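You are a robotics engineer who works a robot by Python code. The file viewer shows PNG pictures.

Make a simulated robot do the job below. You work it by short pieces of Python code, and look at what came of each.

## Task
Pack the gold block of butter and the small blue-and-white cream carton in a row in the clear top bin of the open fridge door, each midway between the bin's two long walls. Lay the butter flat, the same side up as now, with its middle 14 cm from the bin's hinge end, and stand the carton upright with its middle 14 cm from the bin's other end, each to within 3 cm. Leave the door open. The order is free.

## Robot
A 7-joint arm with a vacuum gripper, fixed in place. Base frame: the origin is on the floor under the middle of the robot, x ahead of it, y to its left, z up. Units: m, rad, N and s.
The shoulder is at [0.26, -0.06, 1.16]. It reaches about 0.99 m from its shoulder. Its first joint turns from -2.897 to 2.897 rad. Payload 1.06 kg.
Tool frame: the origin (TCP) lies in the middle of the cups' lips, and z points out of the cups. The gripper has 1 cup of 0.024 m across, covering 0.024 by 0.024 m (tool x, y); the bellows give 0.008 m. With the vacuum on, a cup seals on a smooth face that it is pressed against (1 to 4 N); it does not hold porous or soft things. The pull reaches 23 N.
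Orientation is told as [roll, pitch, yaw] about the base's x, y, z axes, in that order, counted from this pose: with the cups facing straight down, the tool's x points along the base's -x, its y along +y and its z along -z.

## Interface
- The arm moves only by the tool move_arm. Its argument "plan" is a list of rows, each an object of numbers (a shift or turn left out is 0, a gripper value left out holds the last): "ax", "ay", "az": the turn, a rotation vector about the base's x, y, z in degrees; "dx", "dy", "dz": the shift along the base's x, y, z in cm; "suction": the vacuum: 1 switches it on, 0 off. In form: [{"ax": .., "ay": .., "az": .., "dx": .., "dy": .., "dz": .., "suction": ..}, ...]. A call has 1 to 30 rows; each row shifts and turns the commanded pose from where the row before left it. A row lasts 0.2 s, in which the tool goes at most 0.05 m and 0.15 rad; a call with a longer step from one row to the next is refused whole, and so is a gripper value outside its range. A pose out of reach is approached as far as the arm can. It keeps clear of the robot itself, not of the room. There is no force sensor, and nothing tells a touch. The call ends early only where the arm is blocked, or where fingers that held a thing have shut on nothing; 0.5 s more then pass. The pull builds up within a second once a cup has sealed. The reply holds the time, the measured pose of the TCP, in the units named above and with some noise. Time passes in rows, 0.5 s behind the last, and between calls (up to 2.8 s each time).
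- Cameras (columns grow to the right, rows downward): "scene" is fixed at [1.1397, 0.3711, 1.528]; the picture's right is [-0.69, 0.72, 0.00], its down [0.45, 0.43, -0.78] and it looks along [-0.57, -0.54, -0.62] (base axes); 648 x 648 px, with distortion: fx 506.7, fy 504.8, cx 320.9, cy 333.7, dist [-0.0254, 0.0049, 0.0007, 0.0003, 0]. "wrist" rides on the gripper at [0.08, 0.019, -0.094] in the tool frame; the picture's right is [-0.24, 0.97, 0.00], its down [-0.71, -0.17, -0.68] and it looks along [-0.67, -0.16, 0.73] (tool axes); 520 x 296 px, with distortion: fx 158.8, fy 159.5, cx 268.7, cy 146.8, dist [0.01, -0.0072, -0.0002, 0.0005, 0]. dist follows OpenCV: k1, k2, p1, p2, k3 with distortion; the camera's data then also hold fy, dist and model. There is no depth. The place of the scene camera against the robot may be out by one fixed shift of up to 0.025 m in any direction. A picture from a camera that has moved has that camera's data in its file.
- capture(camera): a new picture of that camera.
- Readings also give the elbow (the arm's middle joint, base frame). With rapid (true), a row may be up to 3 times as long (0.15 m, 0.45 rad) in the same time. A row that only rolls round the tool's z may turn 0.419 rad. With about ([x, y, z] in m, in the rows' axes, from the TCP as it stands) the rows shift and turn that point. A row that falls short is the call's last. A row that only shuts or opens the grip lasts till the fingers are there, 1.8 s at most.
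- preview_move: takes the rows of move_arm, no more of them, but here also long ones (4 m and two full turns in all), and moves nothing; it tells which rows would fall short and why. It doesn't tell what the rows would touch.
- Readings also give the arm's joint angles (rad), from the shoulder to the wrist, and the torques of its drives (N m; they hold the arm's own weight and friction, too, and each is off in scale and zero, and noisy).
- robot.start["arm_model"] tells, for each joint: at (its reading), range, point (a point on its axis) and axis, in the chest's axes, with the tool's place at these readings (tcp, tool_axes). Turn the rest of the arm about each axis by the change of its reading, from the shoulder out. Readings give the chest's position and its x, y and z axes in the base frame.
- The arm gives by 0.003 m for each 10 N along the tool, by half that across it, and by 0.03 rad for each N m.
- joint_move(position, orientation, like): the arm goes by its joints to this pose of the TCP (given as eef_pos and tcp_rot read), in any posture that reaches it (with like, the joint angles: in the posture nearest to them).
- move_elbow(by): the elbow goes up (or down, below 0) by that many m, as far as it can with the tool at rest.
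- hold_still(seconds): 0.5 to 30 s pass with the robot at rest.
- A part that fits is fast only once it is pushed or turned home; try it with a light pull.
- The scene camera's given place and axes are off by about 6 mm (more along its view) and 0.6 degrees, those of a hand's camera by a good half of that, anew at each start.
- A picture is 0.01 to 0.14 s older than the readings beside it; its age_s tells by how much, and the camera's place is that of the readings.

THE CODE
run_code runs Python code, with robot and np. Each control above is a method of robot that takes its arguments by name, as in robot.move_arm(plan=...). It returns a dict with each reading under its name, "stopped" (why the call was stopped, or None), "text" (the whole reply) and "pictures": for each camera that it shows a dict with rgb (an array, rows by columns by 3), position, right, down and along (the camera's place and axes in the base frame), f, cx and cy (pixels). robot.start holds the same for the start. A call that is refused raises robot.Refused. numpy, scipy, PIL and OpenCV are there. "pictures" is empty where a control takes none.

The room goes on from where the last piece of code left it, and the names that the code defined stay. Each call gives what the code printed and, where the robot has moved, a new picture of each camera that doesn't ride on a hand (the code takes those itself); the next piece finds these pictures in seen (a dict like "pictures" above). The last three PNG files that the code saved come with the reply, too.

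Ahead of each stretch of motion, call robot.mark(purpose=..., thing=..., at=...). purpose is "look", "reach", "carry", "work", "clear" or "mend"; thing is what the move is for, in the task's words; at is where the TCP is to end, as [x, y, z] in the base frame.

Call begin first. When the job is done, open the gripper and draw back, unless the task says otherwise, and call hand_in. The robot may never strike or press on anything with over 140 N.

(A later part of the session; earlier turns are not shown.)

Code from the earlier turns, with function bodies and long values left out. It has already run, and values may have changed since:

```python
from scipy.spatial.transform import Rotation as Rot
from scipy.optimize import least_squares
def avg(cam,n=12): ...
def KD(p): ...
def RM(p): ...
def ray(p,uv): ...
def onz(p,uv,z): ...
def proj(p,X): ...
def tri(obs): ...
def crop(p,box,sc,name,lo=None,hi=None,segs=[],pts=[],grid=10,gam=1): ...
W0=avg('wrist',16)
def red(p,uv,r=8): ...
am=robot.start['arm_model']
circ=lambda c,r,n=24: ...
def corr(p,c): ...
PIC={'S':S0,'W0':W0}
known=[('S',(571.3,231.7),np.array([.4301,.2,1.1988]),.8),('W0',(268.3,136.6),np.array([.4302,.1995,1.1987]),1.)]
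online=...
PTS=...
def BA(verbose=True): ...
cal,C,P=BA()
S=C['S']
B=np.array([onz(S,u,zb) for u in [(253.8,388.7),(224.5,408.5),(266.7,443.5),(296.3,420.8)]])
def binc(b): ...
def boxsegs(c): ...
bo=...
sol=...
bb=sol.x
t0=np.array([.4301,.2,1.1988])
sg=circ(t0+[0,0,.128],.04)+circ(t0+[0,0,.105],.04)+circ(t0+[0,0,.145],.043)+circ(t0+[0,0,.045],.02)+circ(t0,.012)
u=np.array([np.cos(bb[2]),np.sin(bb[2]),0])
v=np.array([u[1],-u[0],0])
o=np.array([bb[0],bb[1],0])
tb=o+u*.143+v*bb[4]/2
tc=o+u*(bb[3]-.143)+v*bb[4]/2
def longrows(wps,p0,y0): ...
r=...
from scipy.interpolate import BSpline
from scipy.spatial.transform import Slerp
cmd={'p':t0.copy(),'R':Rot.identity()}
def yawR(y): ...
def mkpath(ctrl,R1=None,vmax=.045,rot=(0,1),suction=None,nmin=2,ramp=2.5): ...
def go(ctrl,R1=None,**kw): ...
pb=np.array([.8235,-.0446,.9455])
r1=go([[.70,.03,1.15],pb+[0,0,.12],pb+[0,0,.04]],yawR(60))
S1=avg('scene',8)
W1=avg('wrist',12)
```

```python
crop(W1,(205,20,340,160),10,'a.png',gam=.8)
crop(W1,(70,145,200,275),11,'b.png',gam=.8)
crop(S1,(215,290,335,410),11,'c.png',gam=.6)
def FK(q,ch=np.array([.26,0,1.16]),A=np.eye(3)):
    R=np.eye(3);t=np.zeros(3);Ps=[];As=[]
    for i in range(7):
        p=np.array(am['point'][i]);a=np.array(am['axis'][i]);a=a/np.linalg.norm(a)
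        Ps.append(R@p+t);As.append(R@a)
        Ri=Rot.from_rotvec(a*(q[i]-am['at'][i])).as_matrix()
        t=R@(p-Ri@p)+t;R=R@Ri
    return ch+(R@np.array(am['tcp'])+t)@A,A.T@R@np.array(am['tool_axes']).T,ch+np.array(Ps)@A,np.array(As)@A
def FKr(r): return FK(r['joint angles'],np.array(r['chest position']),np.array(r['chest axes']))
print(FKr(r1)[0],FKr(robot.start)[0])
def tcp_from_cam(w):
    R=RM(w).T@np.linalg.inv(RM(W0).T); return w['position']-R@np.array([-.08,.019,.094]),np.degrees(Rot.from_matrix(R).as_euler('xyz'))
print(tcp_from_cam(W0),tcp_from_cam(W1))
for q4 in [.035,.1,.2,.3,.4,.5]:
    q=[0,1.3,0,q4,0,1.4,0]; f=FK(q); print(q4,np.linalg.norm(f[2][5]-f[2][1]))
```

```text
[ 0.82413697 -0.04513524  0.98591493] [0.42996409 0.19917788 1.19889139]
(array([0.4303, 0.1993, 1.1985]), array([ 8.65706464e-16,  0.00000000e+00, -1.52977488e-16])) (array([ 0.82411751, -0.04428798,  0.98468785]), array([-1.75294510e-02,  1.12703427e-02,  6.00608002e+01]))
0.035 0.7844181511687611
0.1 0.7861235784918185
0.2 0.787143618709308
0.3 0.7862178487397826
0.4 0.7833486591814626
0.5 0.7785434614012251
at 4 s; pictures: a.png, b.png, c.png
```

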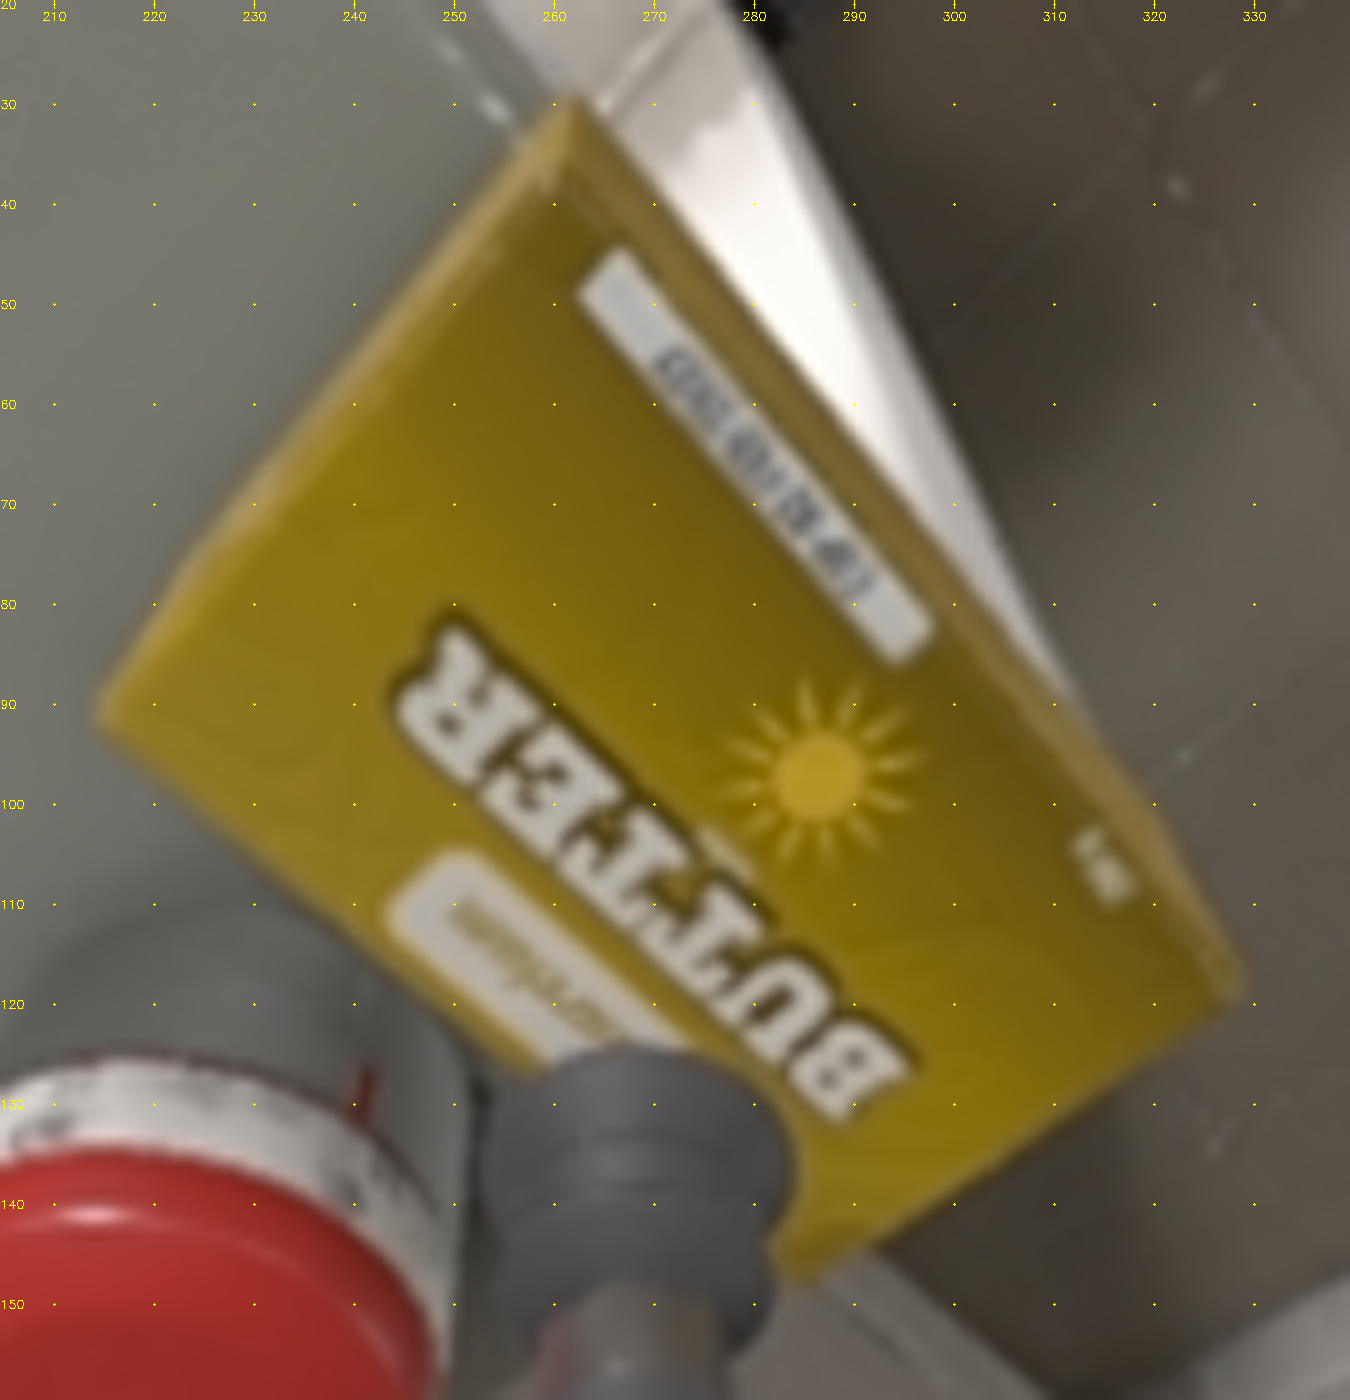

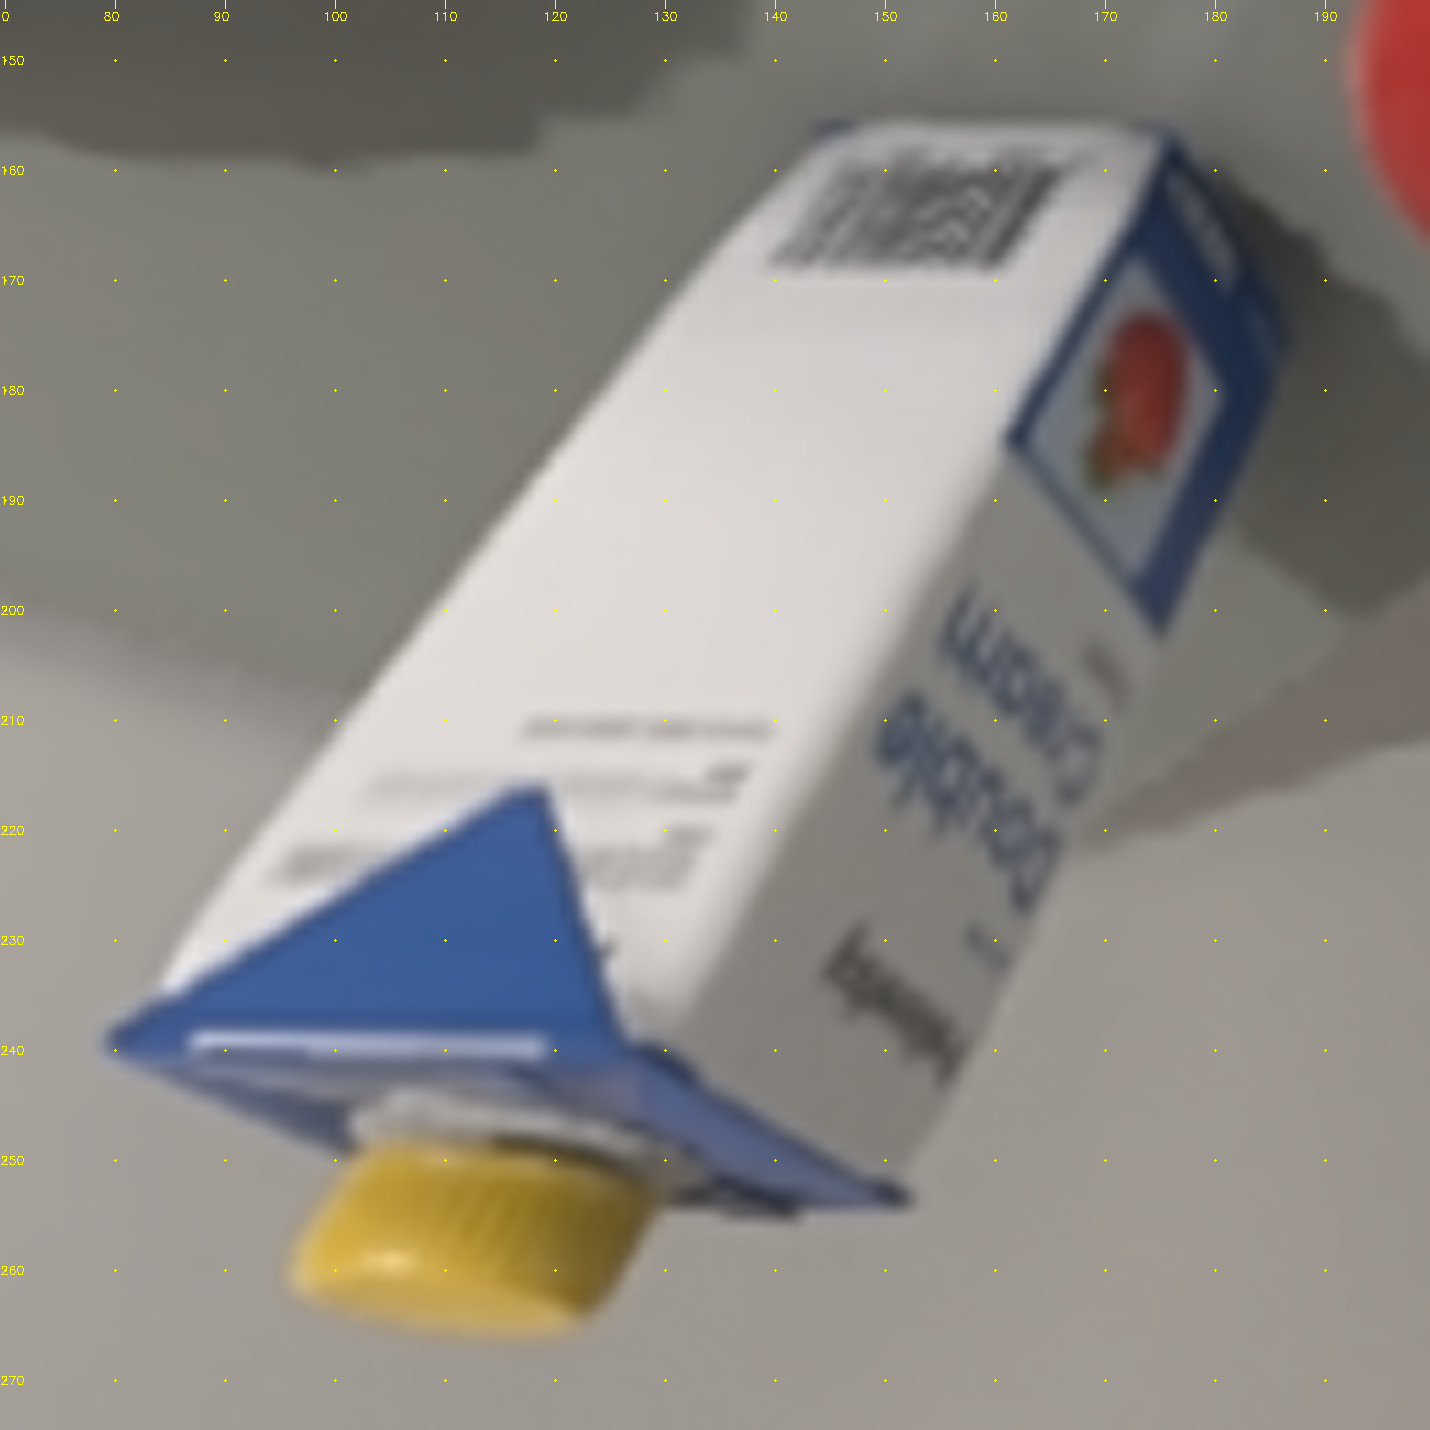

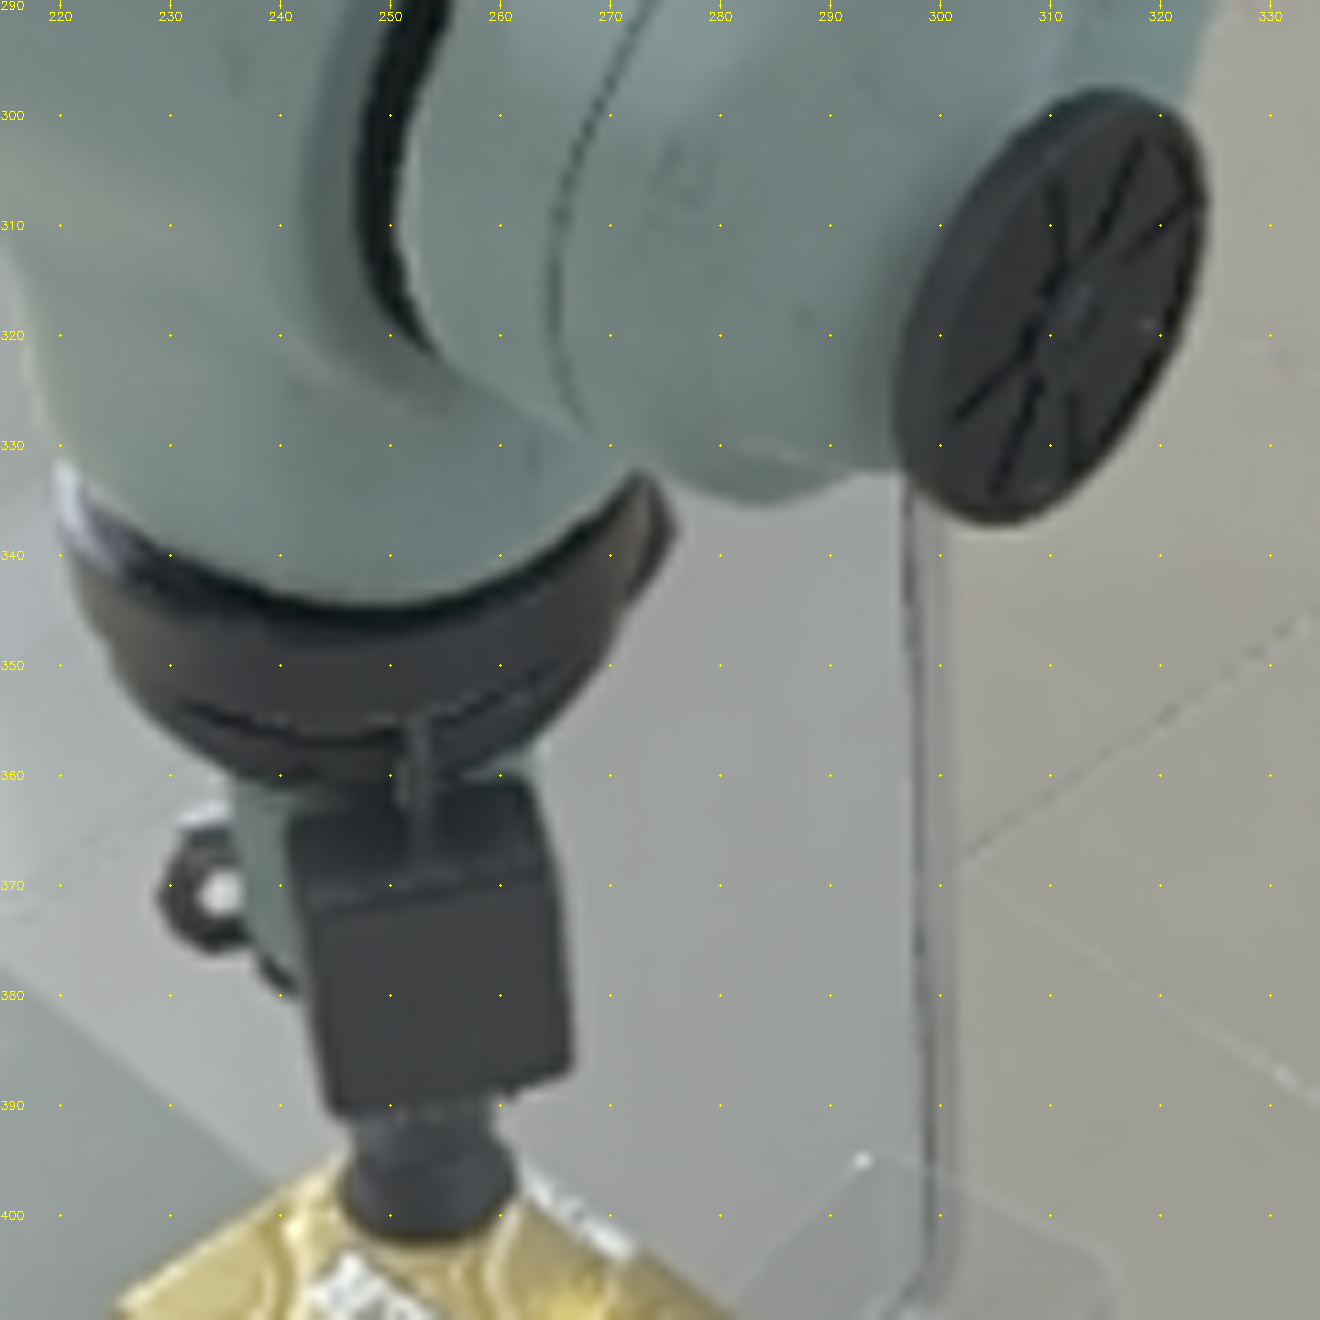

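```python
PIC['W1']=W1
known.append(('S',(253.4,396.4),np.array([.8241,-.0444,.9853]),.6))
f=FKr(r1); online.append(('S',(312,317.7),f[2][5],f[3][5],1.))
PTS['sun'].append(('W1',(286.6,97.2)))
PTS['b1'].append(('W1',(260.3,35.5)));PTS['b2'].append(('W1',(213.3,91.5)));PTS['b4'].append(('W1',(330,119)))
PTS['b3']=[('S',(266.7,443.5)),('W1',(284,149))]
PTS['cap']=[('S',(99.2,448)),('W1',(109.8,262.7))]
PTS['straw']=[('S',(141.6,492.5)),('W1',(173.3,180.7))]
PTS['cblue']=[('S',(131.3,506)),('W1',(175.2,202.7))]
PTS['cblue2']=[('S',(142,473)),('W1',(161,185))]
PTS['ct1']=[('S',(118.3,474.3)),('W1',(152.5,253.8))]
PTS['ct2']=[('S',(129,438.3)),('W1',(127,240))]
PTS['ct3']=[('S',(87.3,438.3)),('W1',(79,239.3))]
PTS['cb1']=[('S',(140,527.5)),('W1',(187.5,174.5))]
PTS['cb2']=[('S',(149.3,494)),('W1',(176,155.5))]
cal,C,P=BA(); S=C['S']
```

```text
cal [ 0.0113  0.0025 -0.006   0.0098 -0.0047  0.0083  0.0008  0.004   0.0009
 -0.0067  0.0018  0.0005] cost 13.765146783668499
S [-0.  1.]
W0 [0.3 0.5]
S [0.1 0.4]
red [ 0.8696 -0.6938  0.9178] [0.0025 0.0056 0.0038] [(-0.0, -0.0), (0.1, -0.1)]
fcH [ 0.7954 -0.522   0.9015] [0.0021 0.0042 0.0034] [(-0.0, -0.0), (0.0, -0.0)]
fcL [0.7947 0.0236 0.9027] [0.0015 0.0017 0.0025] [(-0.1, -0.1), (0.2, -0.1)]
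binTBH [ 0.6941 -0.477   0.7742] [0.0023 0.0044 0.0043] [(0.1, 0.3), (-0.4, 0.4)]
binBFH [ 0.675  -0.3902  0.7029] [0.0023 0.0041 0.0046] [(0.1, 0.2), (-0.3, 0.2)]
sun [ 0.8031 -0.0423  0.9434] [0.0008 0.0009 0.0014] [(-0.0, -0.0), (0.1, 0.0), (0.0, -0.0)]
b1 [ 0.7874 -0.0912  0.943 ] [0.0008 0.0009 0.0017] [(0.1, -0.1), (-0.1, -0.3), (-0.1, 0.1)]
b2 [ 0.8474 -0.0914  0.9429] [0.0009 0.0009 0.0015] [(-0.2, -0.2), (0.4, -0.5), (0.0, 0.0)]
b4 [0.7866 0.0066 0.9428] [0.0008 0.001  0.0013] [(0.2, -0.4), (0.1, -1.2), (-0.3, 0.2)]
b4b [0.7873 0.0061 0.9049] [0.0015 0.0017 0.0025] [(-0.1, -0.1), (0.2, -0.1)]
b3 [0.8472 0.0069 0.9425] [0.0009 0.001  0.0013] [(-0.0, 0.0), (0.0, -0.0)]
cap [ 1.0399 -0.0691  1.0399] [0.0012 0.0011 0.0011] [(0.1, 0.1), (-0.1, 0.0)]
straw [ 1.0163 -0.0546  0.9371] [0.0012 0.0011 0.0014] [(0.0, 0.0), (-0.0, 0.0)]
cblue [ 1.0398 -0.0326  0.9559] [0.0012 0.0012 0.0014] [(0.0, 0.0), (-0.0, 0.0)]
cblue2 [ 1.004  -0.0676  0.9565] [0.0012 0.0011 0.0013] [(-0.6, -0.4), (0.6, -0.1)]
ct1 [ 1.0401 -0.0316  1.0246] [0.0011 0.0012 0.0012] [(-0.1, -0.1), (0.1, -0.0)]
ct2 [ 1.0033 -0.0702  1.0252] [0.0011 0.0011 0.0011] [(0.0, 0.0), (-0.0, 0.0)]
ct3 [ 1.0402 -0.1061  1.0255] [0.0013 0.0011 0.0012] [(0.5, 0.7), (-0.4, 0.1)]
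cb1 [ 1.0394 -0.0342  0.902 ] [0.0013 0.0012 0.0016] [(0.2, 0.1), (-0.3, 0.0)]
cb2 [ 1.0033 -0.0705  0.9032] [0.0013 0.0012 0.0016] [(-0.4, -0.2), (0.5, -0.1)]
at 4 s; pictures: none, as the robot has not moved
```

```python
pb=np.array([.8168,-.0424,.943])
robot.mark(purpose='reach',thing='gold block of butter',at=(pb-[0,0,.004]).tolist())
def run(rows,Pp,R1):
    r=robot.move_arm(plan=rows); cmd['p']=Pp[-1].copy(); cmd['R']=R1
    print(len(rows),'rows; cmd',cmd['p'].round(4),'stopped',r['stopped']); print(r['text']); return r
rows,Pp,R1=mkpath([pb+[0,0,.02],pb-[0,0,.004]],vmax=.018)
rows[-1]['suction']=1
r2=run(rows,Pp,R1)
W2=avg('wrist',8)
crop(corr(W2,cal[6:]),(0,0,520,296),3,'a.png',gam=.8,grid=20,pts=[P[k] for k in ['b1','b2','b3','b4','sun','cap']])
```

```text
4 rows; cmd [ 0.8168 -0.0424  0.939 ] stopped None
t: 5.5
eef_pos: [0.8171, -0.0423, 0.9423]
tcp_rot: [0.0, -0.001, 1.048]
joint angles: [-0.178, 0.784, -0.03, 1.775, 0.038, 0.583, -0.923]
joint torques: [0.58, -9.7, 0.42, 0.89, 0.71, 0.14, 0.01]
elbow: [0.5759, -0.0035, 1.4283]
joints allow a turn about the tool's z of: [4.712, -2.967]
chest position: [0.2612, -0.0013, 1.1588]
chest axes: [[1.0, 0.0, -0.0008], [0.0, 1.0, 0.0], [0.0008, 0.0, 1.0]]
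at 6 s; pictures: scene, a.png
```

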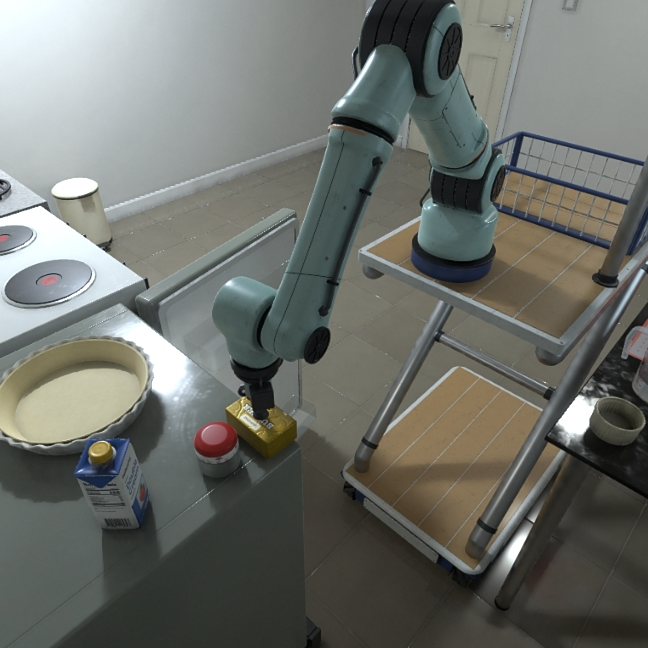

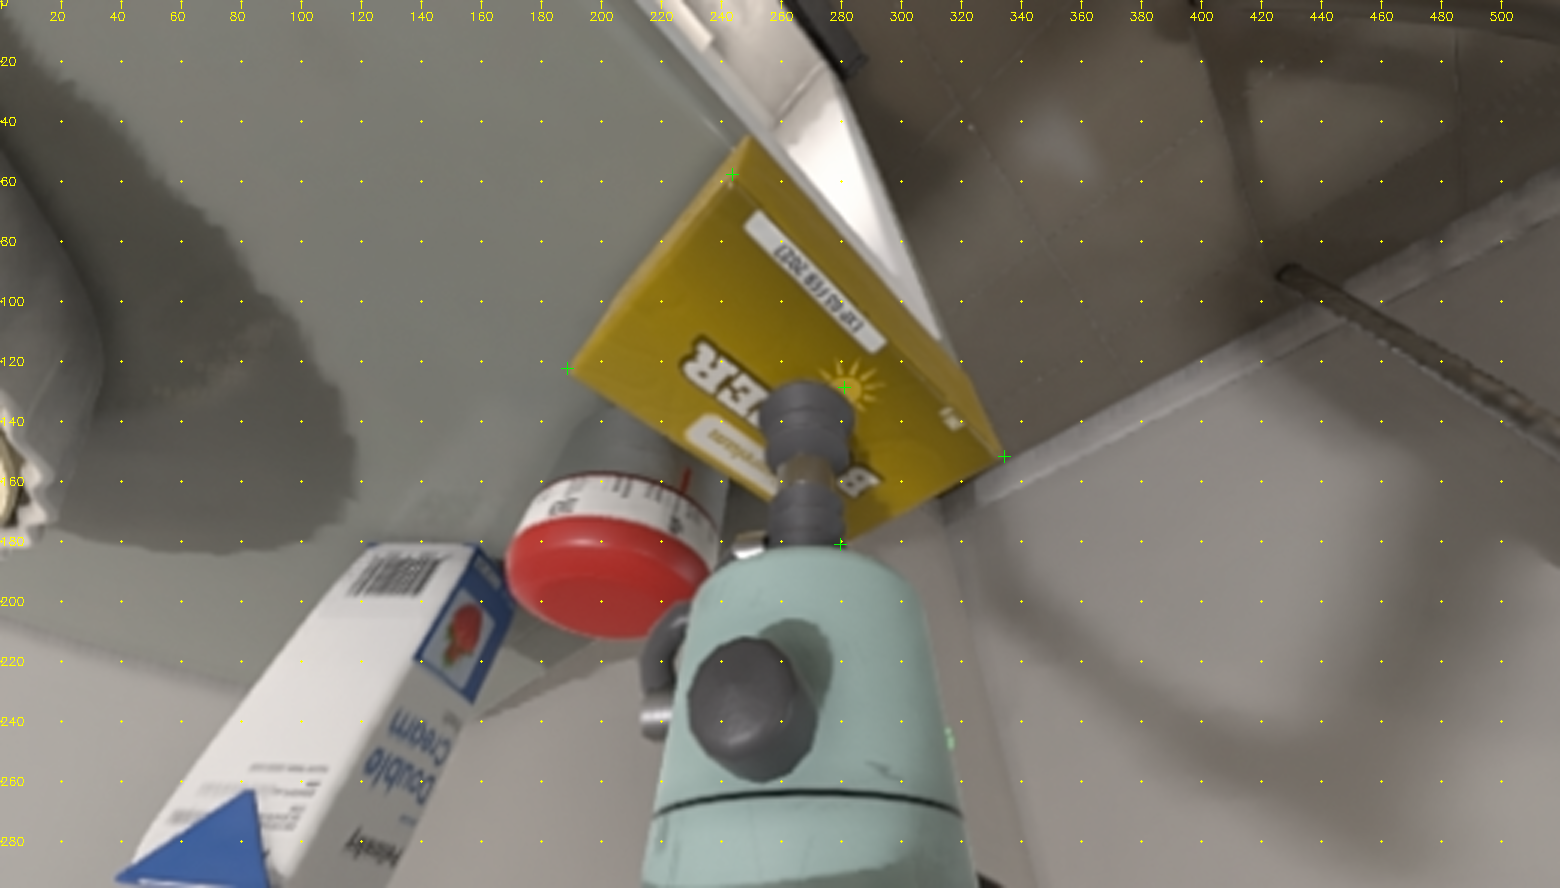

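```python
sol=least_squares(lambda b:np.concatenate([proj(C[c],binc(b)[k])[0]-uv for c,k,uv in bo]),bb); bb=sol.x
def targets(bb):
    u=np.array([np.cos(bb[2]),np.sin(bb[2]),0]); v=np.array([u[1],-u[0],0]); o=np.array([bb[0],bb[1],0])
    return u,v,o,o+u*.142+v*bb[4]/2,o+u*(bb[3]-.142)+v*bb[4]/2
u,v,o,tb,tc=targets(bb); print(bb,np.degrees(bb[2]),tb,tc)
yawB=60+(np.degrees(bb[2])-180-90.25)
robot.mark(purpose='carry',thing='gold block of butter',at=(tb+[0,0,.747]).tolist())
hov=tb+v*.015+[0,0,.875]
r3=go([pb+[0,0,.05],pb+[-.01,-.005,.09],[.62,-.22,1.02],tb+v*.04+[0,0,.98],hov],yawR(yawB),rot=(.15,.8),ramp=4,vmax=.042)
S3=avg('scene',12); W3=avg('wrist',16)
crop(corr(W3,cal[6:]),(0,0,520,296),3,'a.png',gam=.8,grid=20,segs=boxsegs(binc(bb)))
crop(corr(W3,cal[6:]),(0,0,520,296),3,'b.png',40,190,grid=20)
```

```text
[ 0.69269851 -0.48036274  3.31647338  0.43372124  0.0947195   0.70314401
  0.77294477] 190.0199277502576 [ 0.54462423 -0.45843203  0.        ] [ 0.39718665 -0.48448213  0.        ]
20 rows; cmd [ 0.542  -0.4437  0.875 ] stopped None
t: 10.0
eef_pos: [0.5413, -0.4444, 0.8758]
tcp_rot: [0.002, 0.001, -0.352]
joint angles: [0.639, 0.855, -0.215, 1.951, 0.454, 0.38, -0.853]
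joint torques: [0.15, -14.9, -0.38, -0.99, 0.23, 0.08, 0.0]
elbow: [0.5265, -0.2715, 1.4017]
joints allow a turn about the tool's z of: [4.363, -3.665]
chest position: [0.2617, -0.0014, 1.1603]
chest axes: [[1.0, -0.0001, -0.0009], [0.0001, 1.0, 0.0006], [0.0009, -0.0006, 1.0]]
at 10 s; pictures: scene, a.png, b.png
```

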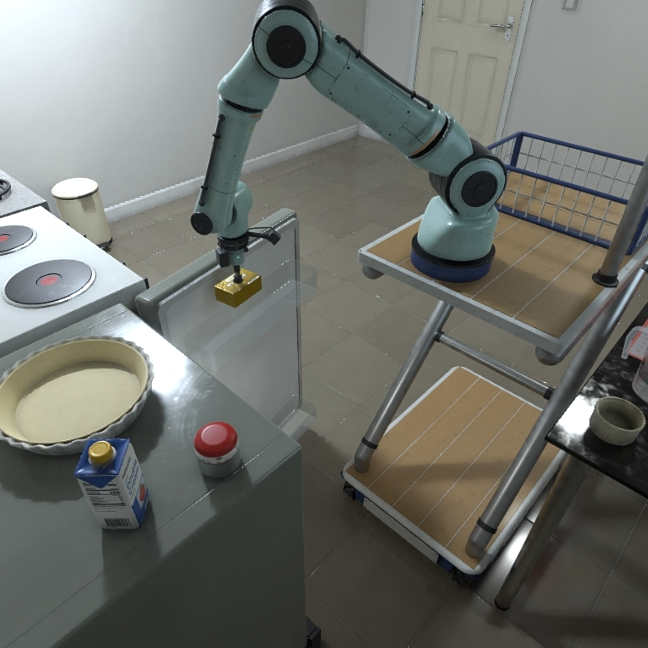

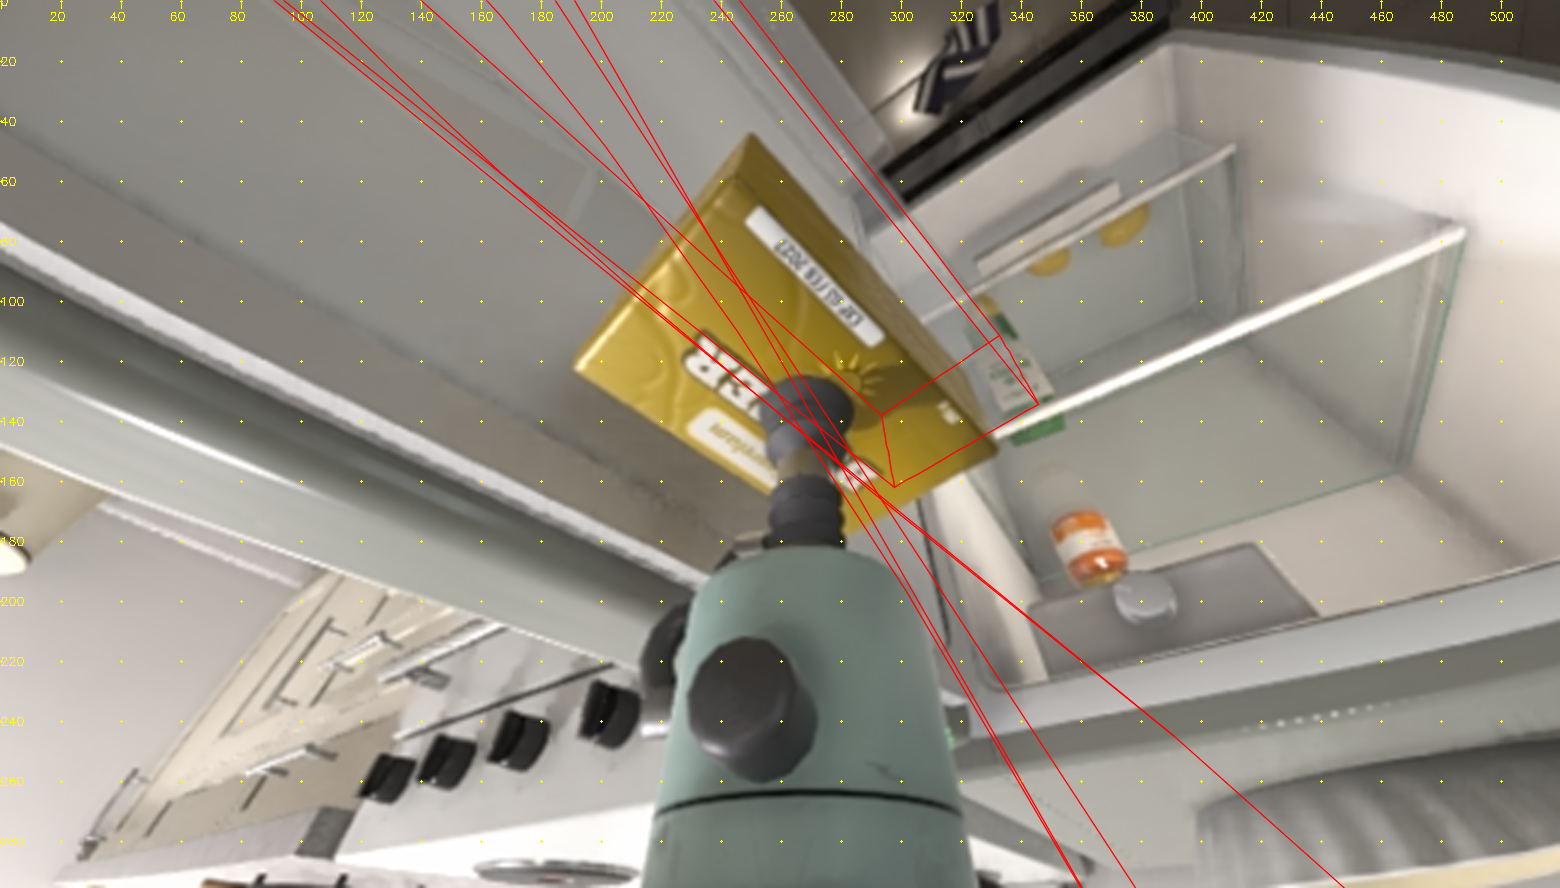

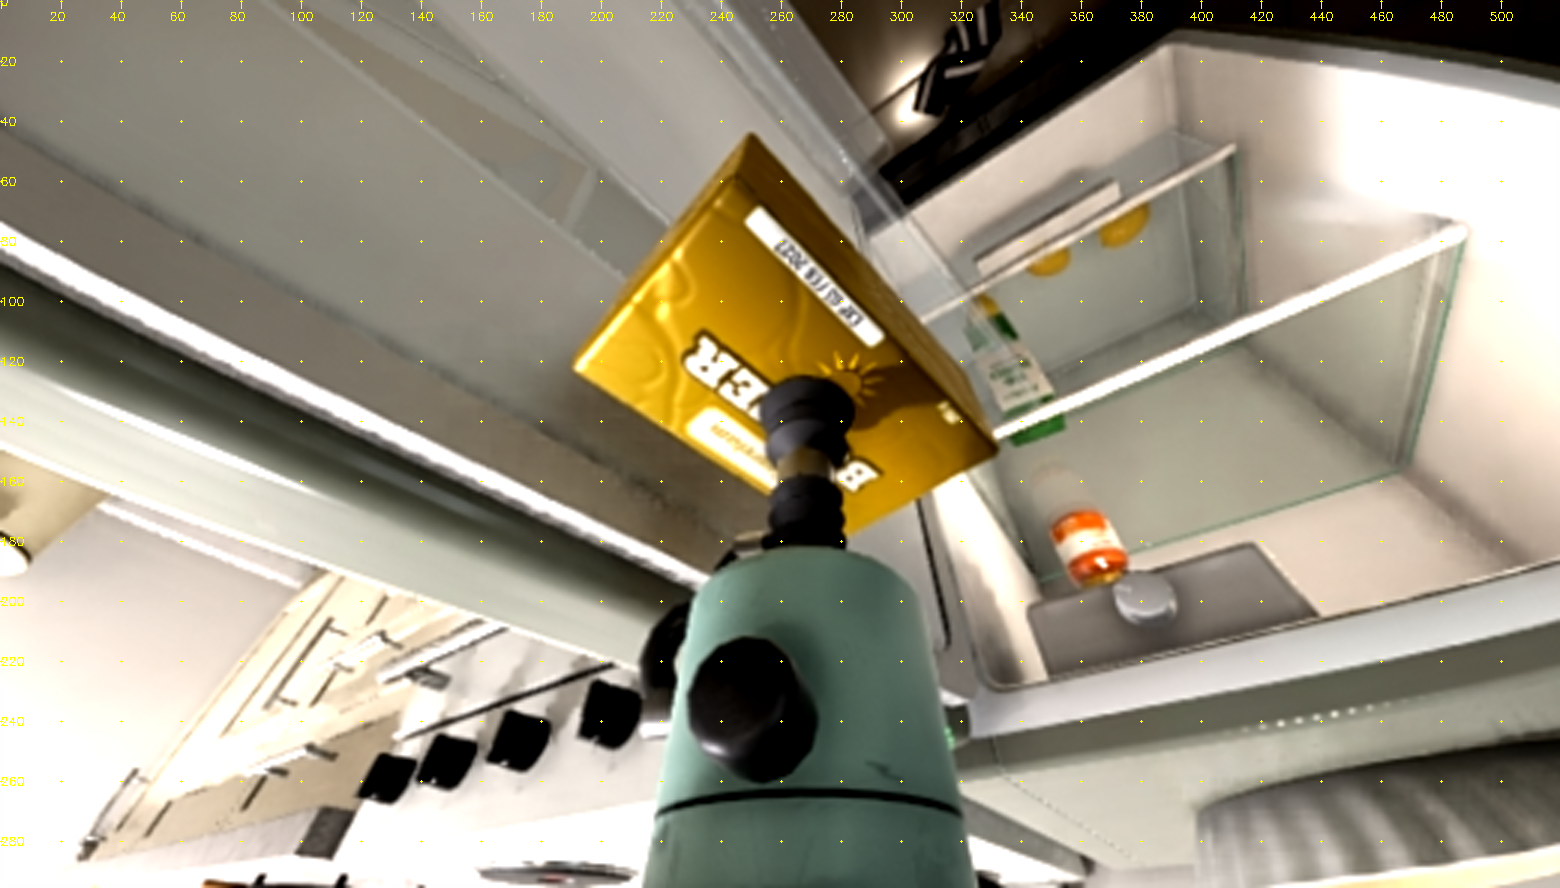

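```python
def clipsegs(p,segs):
    out=[]
    for a,b in segs:
        Q=np.linspace(a,b,60); c=(Q-p['position'])@RM(p).T; ok=(c[:,2]>0.01)&(np.hypot(c[:,0],c[:,1])<2.0*c[:,2])
        if ok.sum()>1: out.append((Q[ok][0],Q[ok][-1]))
    return out
w=corr(W3,cal[6:])
crop(w,(80,0,360,170),6,'a.png',80,190,segs=clipsegs(w,boxsegs(binc(bb))))
crop(w,(80,0,360,170),6,'b.png',80,190)
print(tcp_from_cam(W3),FKr(r3)[0])
def boxat(c,yaw,L,Wd,H):
    u=np.array([np.cos(yaw),np.sin(yaw),0]); v=np.array([u[1],-u[0],0]); o=c-u*L/2-v*Wd/2
    return binc([o[0],o[1],yaw,L,Wd,c[2]-H,c[2]])
crop(corr(S3,cal[:6]),(185,200,295,320),11,'c.png',gam=.7,segs=circ(cmd['p'],.012)+boxsegs(boxat(cmd['p'],bb[2],.098,.06,.04)))
```

```text
(array([ 0.54217084, -0.44469687,  0.87585317]), array([-3.64590129e-04, -1.77620568e-01, -2.02239232e+01])) [ 0.54076255 -0.44541687  0.87744987]
at 10 s; pictures: a.png, b.png, c.png
```

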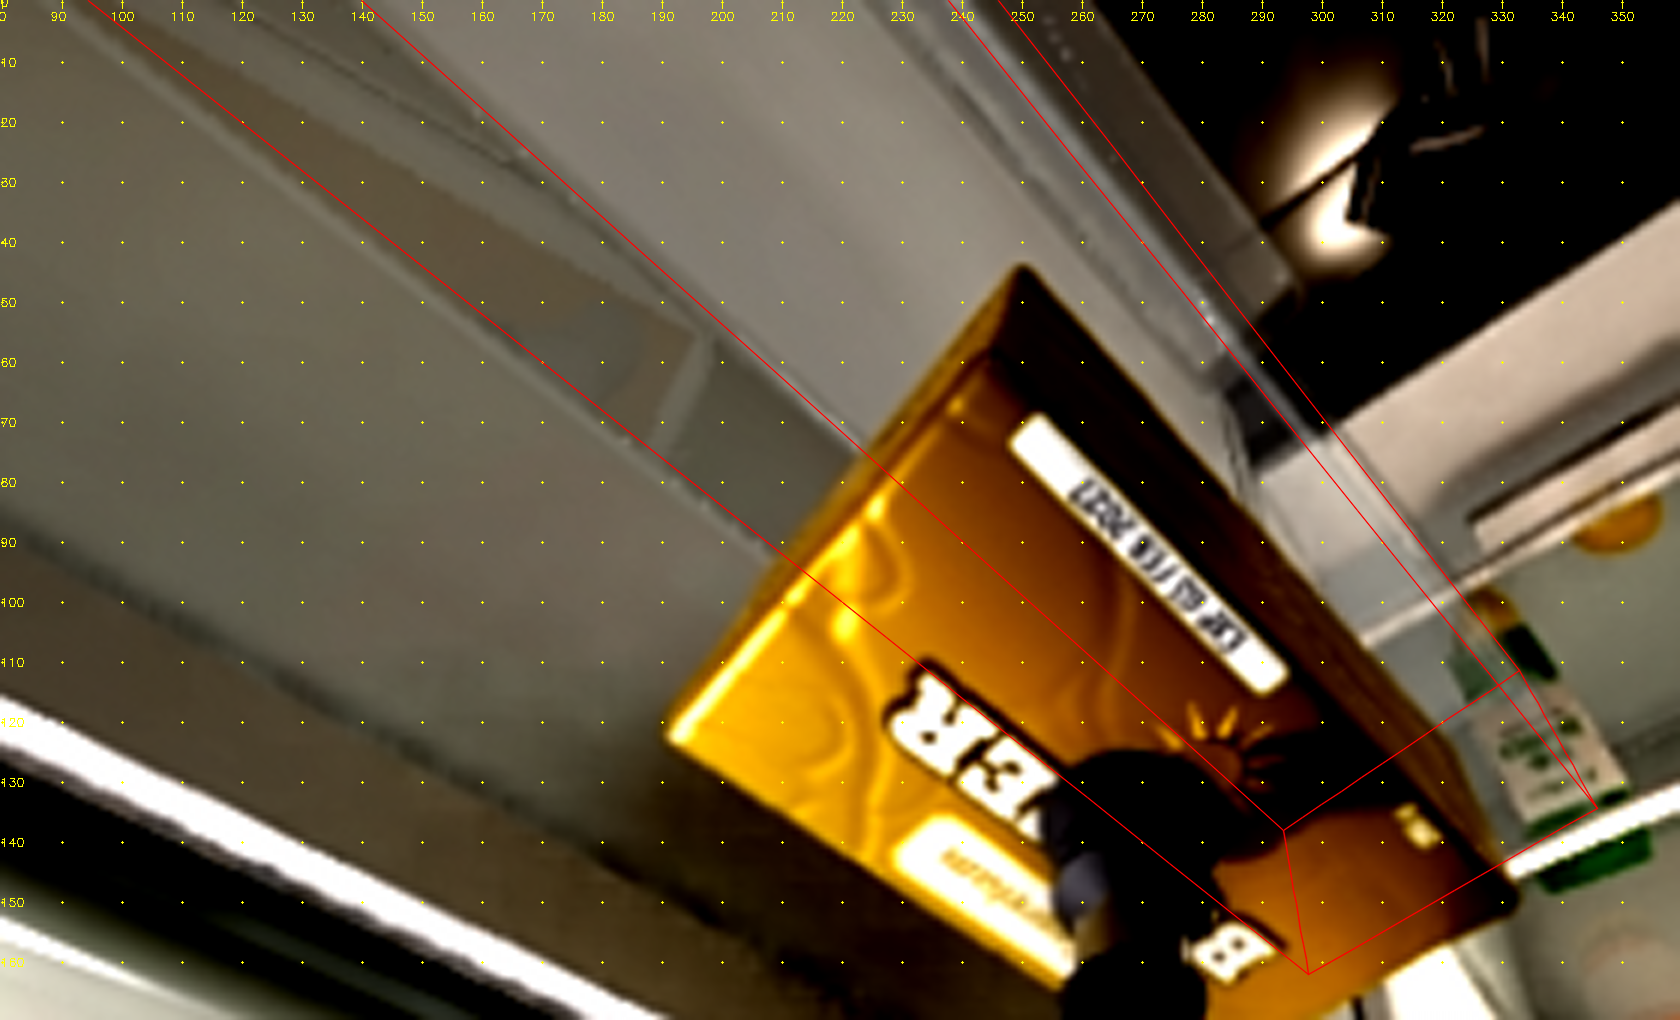

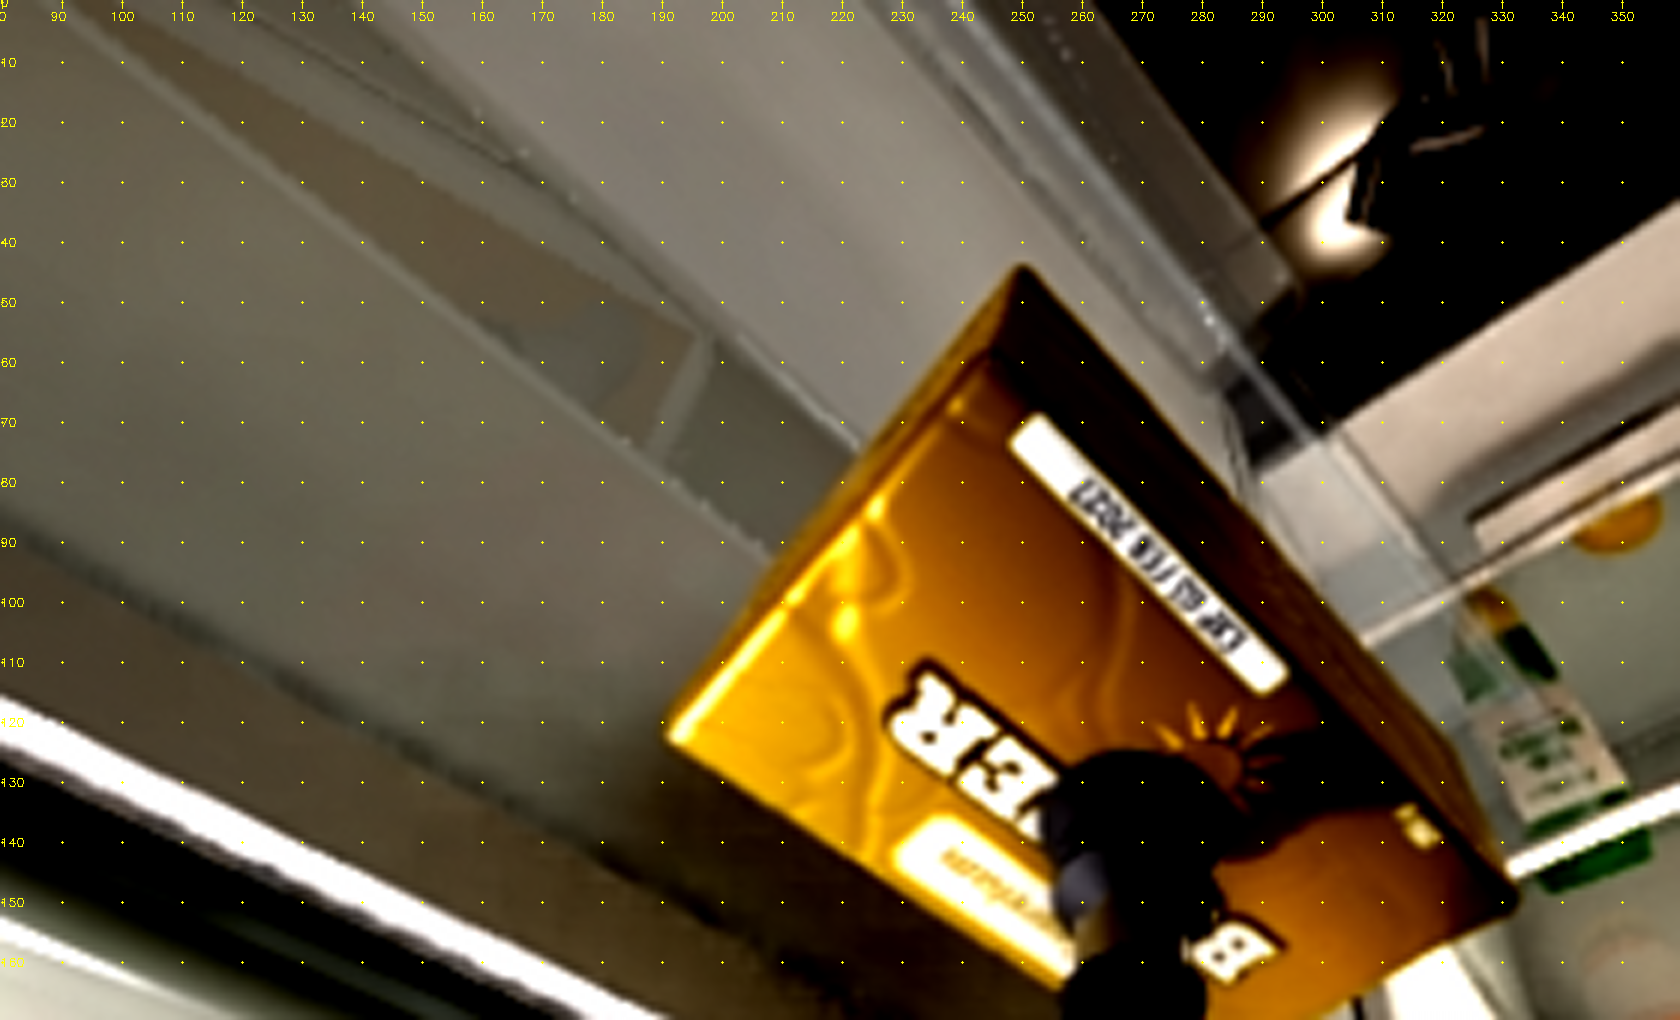

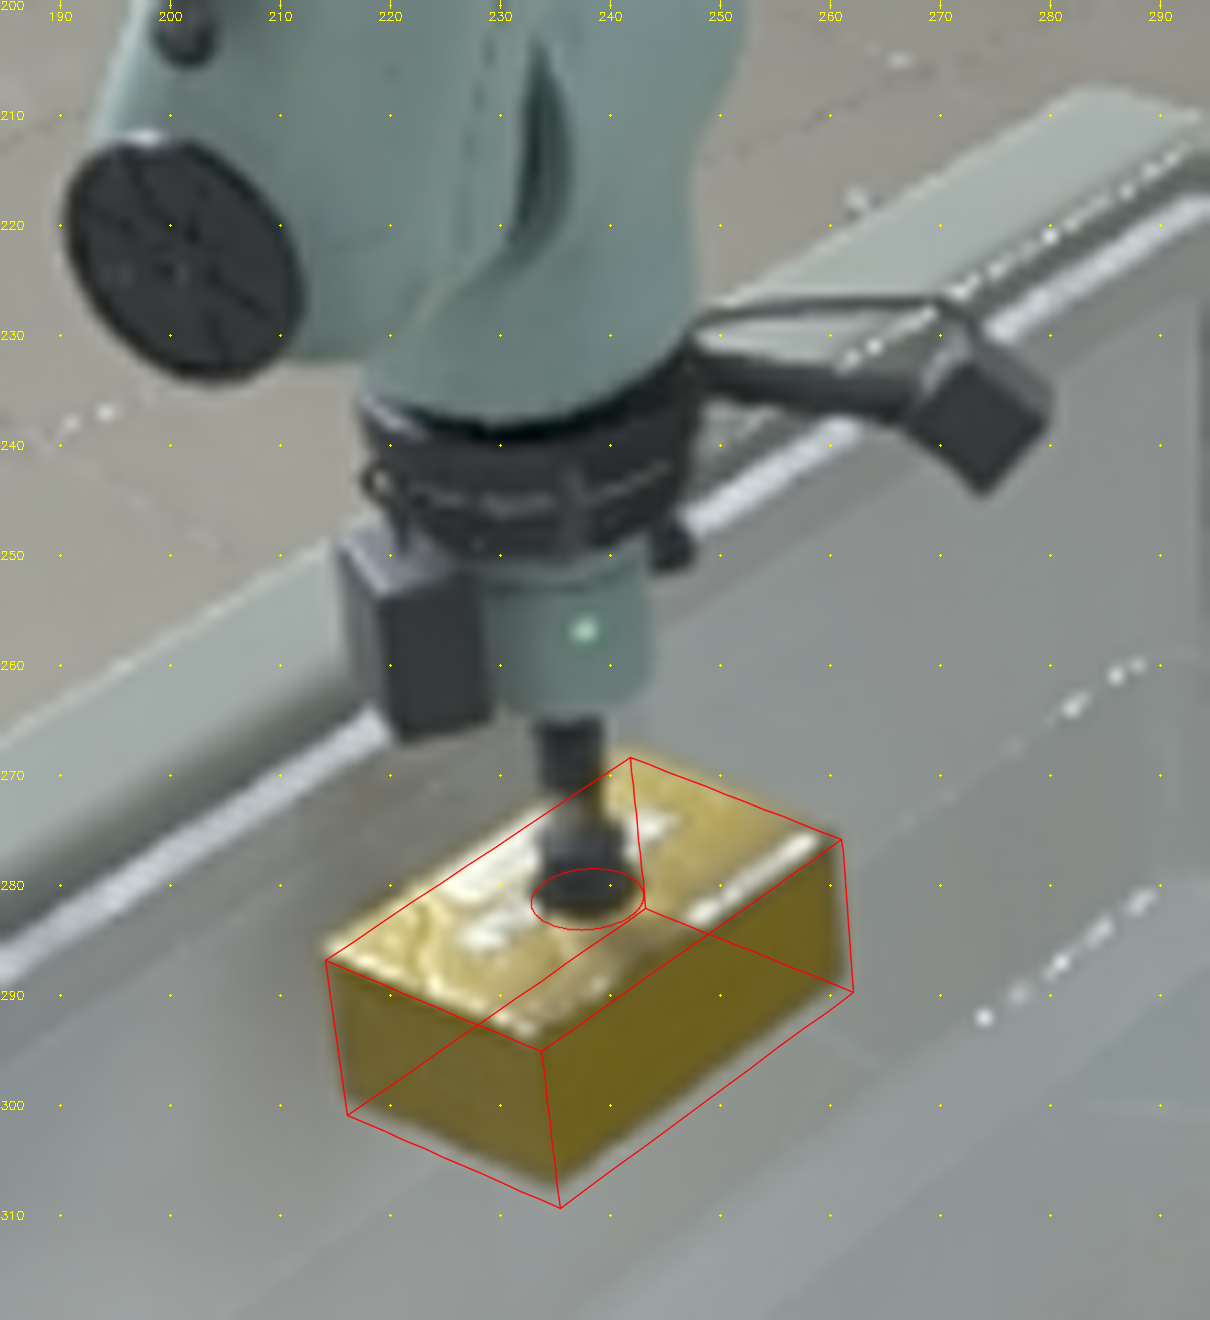

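```python
PIC['W3']=W3
known.append(('S',(237.5,280.2),np.array([.5418,-.4445,.8758]),.6))
cal,C,P=BA(False); S=C['S']; print(cal.round(4),P['cap'],P['sun'],P['cb1'],P['fcH'])
sol=least_squares(lambda b:np.concatenate([proj(C[c],binc(b)[k])[0]-uv for c,k,uv in bo]),bb); bb=sol.x; u,v,o,tb,tc=targets(bb); print(bb,np.degrees(bb[2]))
def edge(obs,free=False):
    def f(x):
        th=bb[2]+(x[2] if free else 0); uu=np.array([np.cos(th),np.sin(th),0]); X=o+u*.15+v*x[0]+[0,0,x[1]]; r=[]
        for c,uv in obs:
            oo,d=ray(C[c],uv); n=np.cross(d,uu); r.append((X-oo)@n/np.linalg.norm(n))
        return np.array(r)
    s=least_squares(f,[0,.8,0]); return s.x[:2].round(4),np.degrees(s.x[2]).round(2),(s.fun*1000).round(1)
E={'rimB':[('W3',(120,23.5)),('W3',(184,73.5)),('S',(282,263.5)),('S',(267,274)),('S',(200,324))],
'floorB':[('W3',(167,25)),('W3',(215,68)),('S',(274,292)),('S',(288.5,281.3)),('S',(220,333.5))],
'rimF':[('W3',(281,52.5)),('W3',(250,13)),('S',(302,282)),('S',(260,314)),('S',(220,345))],
'botF':[('W3',(302,70)),('W3',(321,95)),('S',(224,367)),('S',(310,295.5)),('S',(260,337.5))],
'gasket':[('W3',(80,116)),('W3',(190,170)),('S',(187,288.5)),('S',(250,247.5))],
'gasketback':[('W3',(80,124)),('W3',(176,170)),('S',(187,285.5)),('S',(250,244.5))]}
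for k in E: print(k,edge(E[k]),edge(E[k],True))
zz=tcp_from_cam(W3)[0]
Bh=np.array([onz(C['W3'],q,zz[2]) for q in [(245,58),(190.3,122.5),(333.5,150)]]); print(Bh,(Bh[1]+Bh[2])/2-zz,np.degrees(np.arctan2(*(Bh[2]-Bh[0])[1::-1])))
```

```text
[ 0.0109  0.0017 -0.0059  0.0111 -0.0054  0.0086  0.0008  0.004   0.0009
 -0.007   0.0013 -0.0003] [ 1.03983659 -0.06914797  1.03969343] [ 0.80313191 -0.04213206  0.94319977] [ 1.03944303 -0.03416539  0.90170607] [ 0.79531999 -0.52186997  0.90061844]
[ 0.69258044 -0.48006203  3.31545712  0.43334848  0.09475409  0.70230717
  0.77207387] 189.96169994878954
rimB (array([-0.0034,  0.7724]), np.float64(0.0), array([ 0.3, -0.2,  1.3,  1.6, -3. ])) (array([-0.0017,  0.772 ]), np.float64(1.1), array([-0.3,  0.3, -0.5,  0.7, -0.2]))
floorB (array([-0.003 ,  0.6994]), np.float64(0.0), array([ 0.1, -0.1,  0.6, -0.1, -0.5])) (array([-0.0029,  0.6991]), np.float64(0.16), array([ 0. , -0. ,  0.5, -0.4, -0.1]))
rimF (array([0.0952, 0.7718]), np.float64(0.0), array([ 0.2, -0.2, -1.3,  0.4,  0.9])) (array([0.0949, 0.7718]), np.float64(-0.55), array([-0.1,  0.1, -0.2,  0.3, -0.2]))
botF (array([0.0958, 0.7031]), np.float64(0.0), array([-0.2,  0.2,  0.1,  0.6, -0.6])) (array([0.0957, 0.7028]), np.float64(0.11), array([-0.2,  0.2,  0.3,  0.3, -0.6]))
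gasket (array([0.0252, 0.9082]), np.float64(0.0), array([-0. , -0. , -0.9,  0.9])) (array([0.0201, 0.9041]), np.float64(0.71), array([-0.2,  0.2, -0. ,  0.1]))
gasketback (array([0.0037, 0.898 ]), np.float64(0.0), array([-0.2,  0.2, -1.3,  1.3])) (array([1.00e-04, 8.95e-01]), np.float64(0.95), array([-0.5,  0.5, -0.1,  0.1]))
[[ 0.48938218 -0.42431123  0.87585317]
 [ 0.49953023 -0.48379831  0.87585317]
 [ 0.58435477 -0.40719333  0.87585317]] [-0.00022834 -0.00079895  0.        ] 10.217317016812284
at 10 s; pictures: none, as the robot has not moved
```

```python
crop(C['W3'],(290,150,360,250),12,'a.png',40,200,grid=5)
def vedge(obs):
    A=[];b=[]
    for c,uv in obs:
        oo,d=ray(C[c],uv); n=np.array([d[1],-d[0]]); n/=np.linalg.norm(n); A.append(n); b.append(n@oo[:2])
    x=np.linalg.lstsq(np.array(A),np.array(b),rcond=None)[0]; X=np.r_[x,0]-o
    return round(X@u,4),round(X@v,4),((np.array(A)@x-b)*1000).round(1)
print(vedge([('S',(168,325)),('S',(170.7,340)),('W3',(308,170)),('W3',(315,205))]))
for vv in (0,.005,.01,.02):
    zs=[]
    for c,uv in E['gasket']+[('W0',(0,93)),('W0',(70,138.5))]:
        oo,d=ray(C[c],uv); zs.append((oo+d*(vv-(oo-o)@v)/(d@v))[2])
    print(vv,np.round(zs,4))
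```

```text
(np.float64(-0.0315), np.float64(0.0002), array([-0.8,  0.8,  0.8, -0.8]))
0 [0.8905 0.8905 0.886  0.8885 0.8897 0.8869]
0.005 [0.894  0.894  0.8902 0.8926 0.8924 0.8897]
0.01 [0.8975 0.8975 0.8944 0.8968 0.8952 0.8924]
0.02 [0.9045 0.9045 0.9027 0.9051 0.9006 0.8979]
at 10 s; pictures: a.png
```

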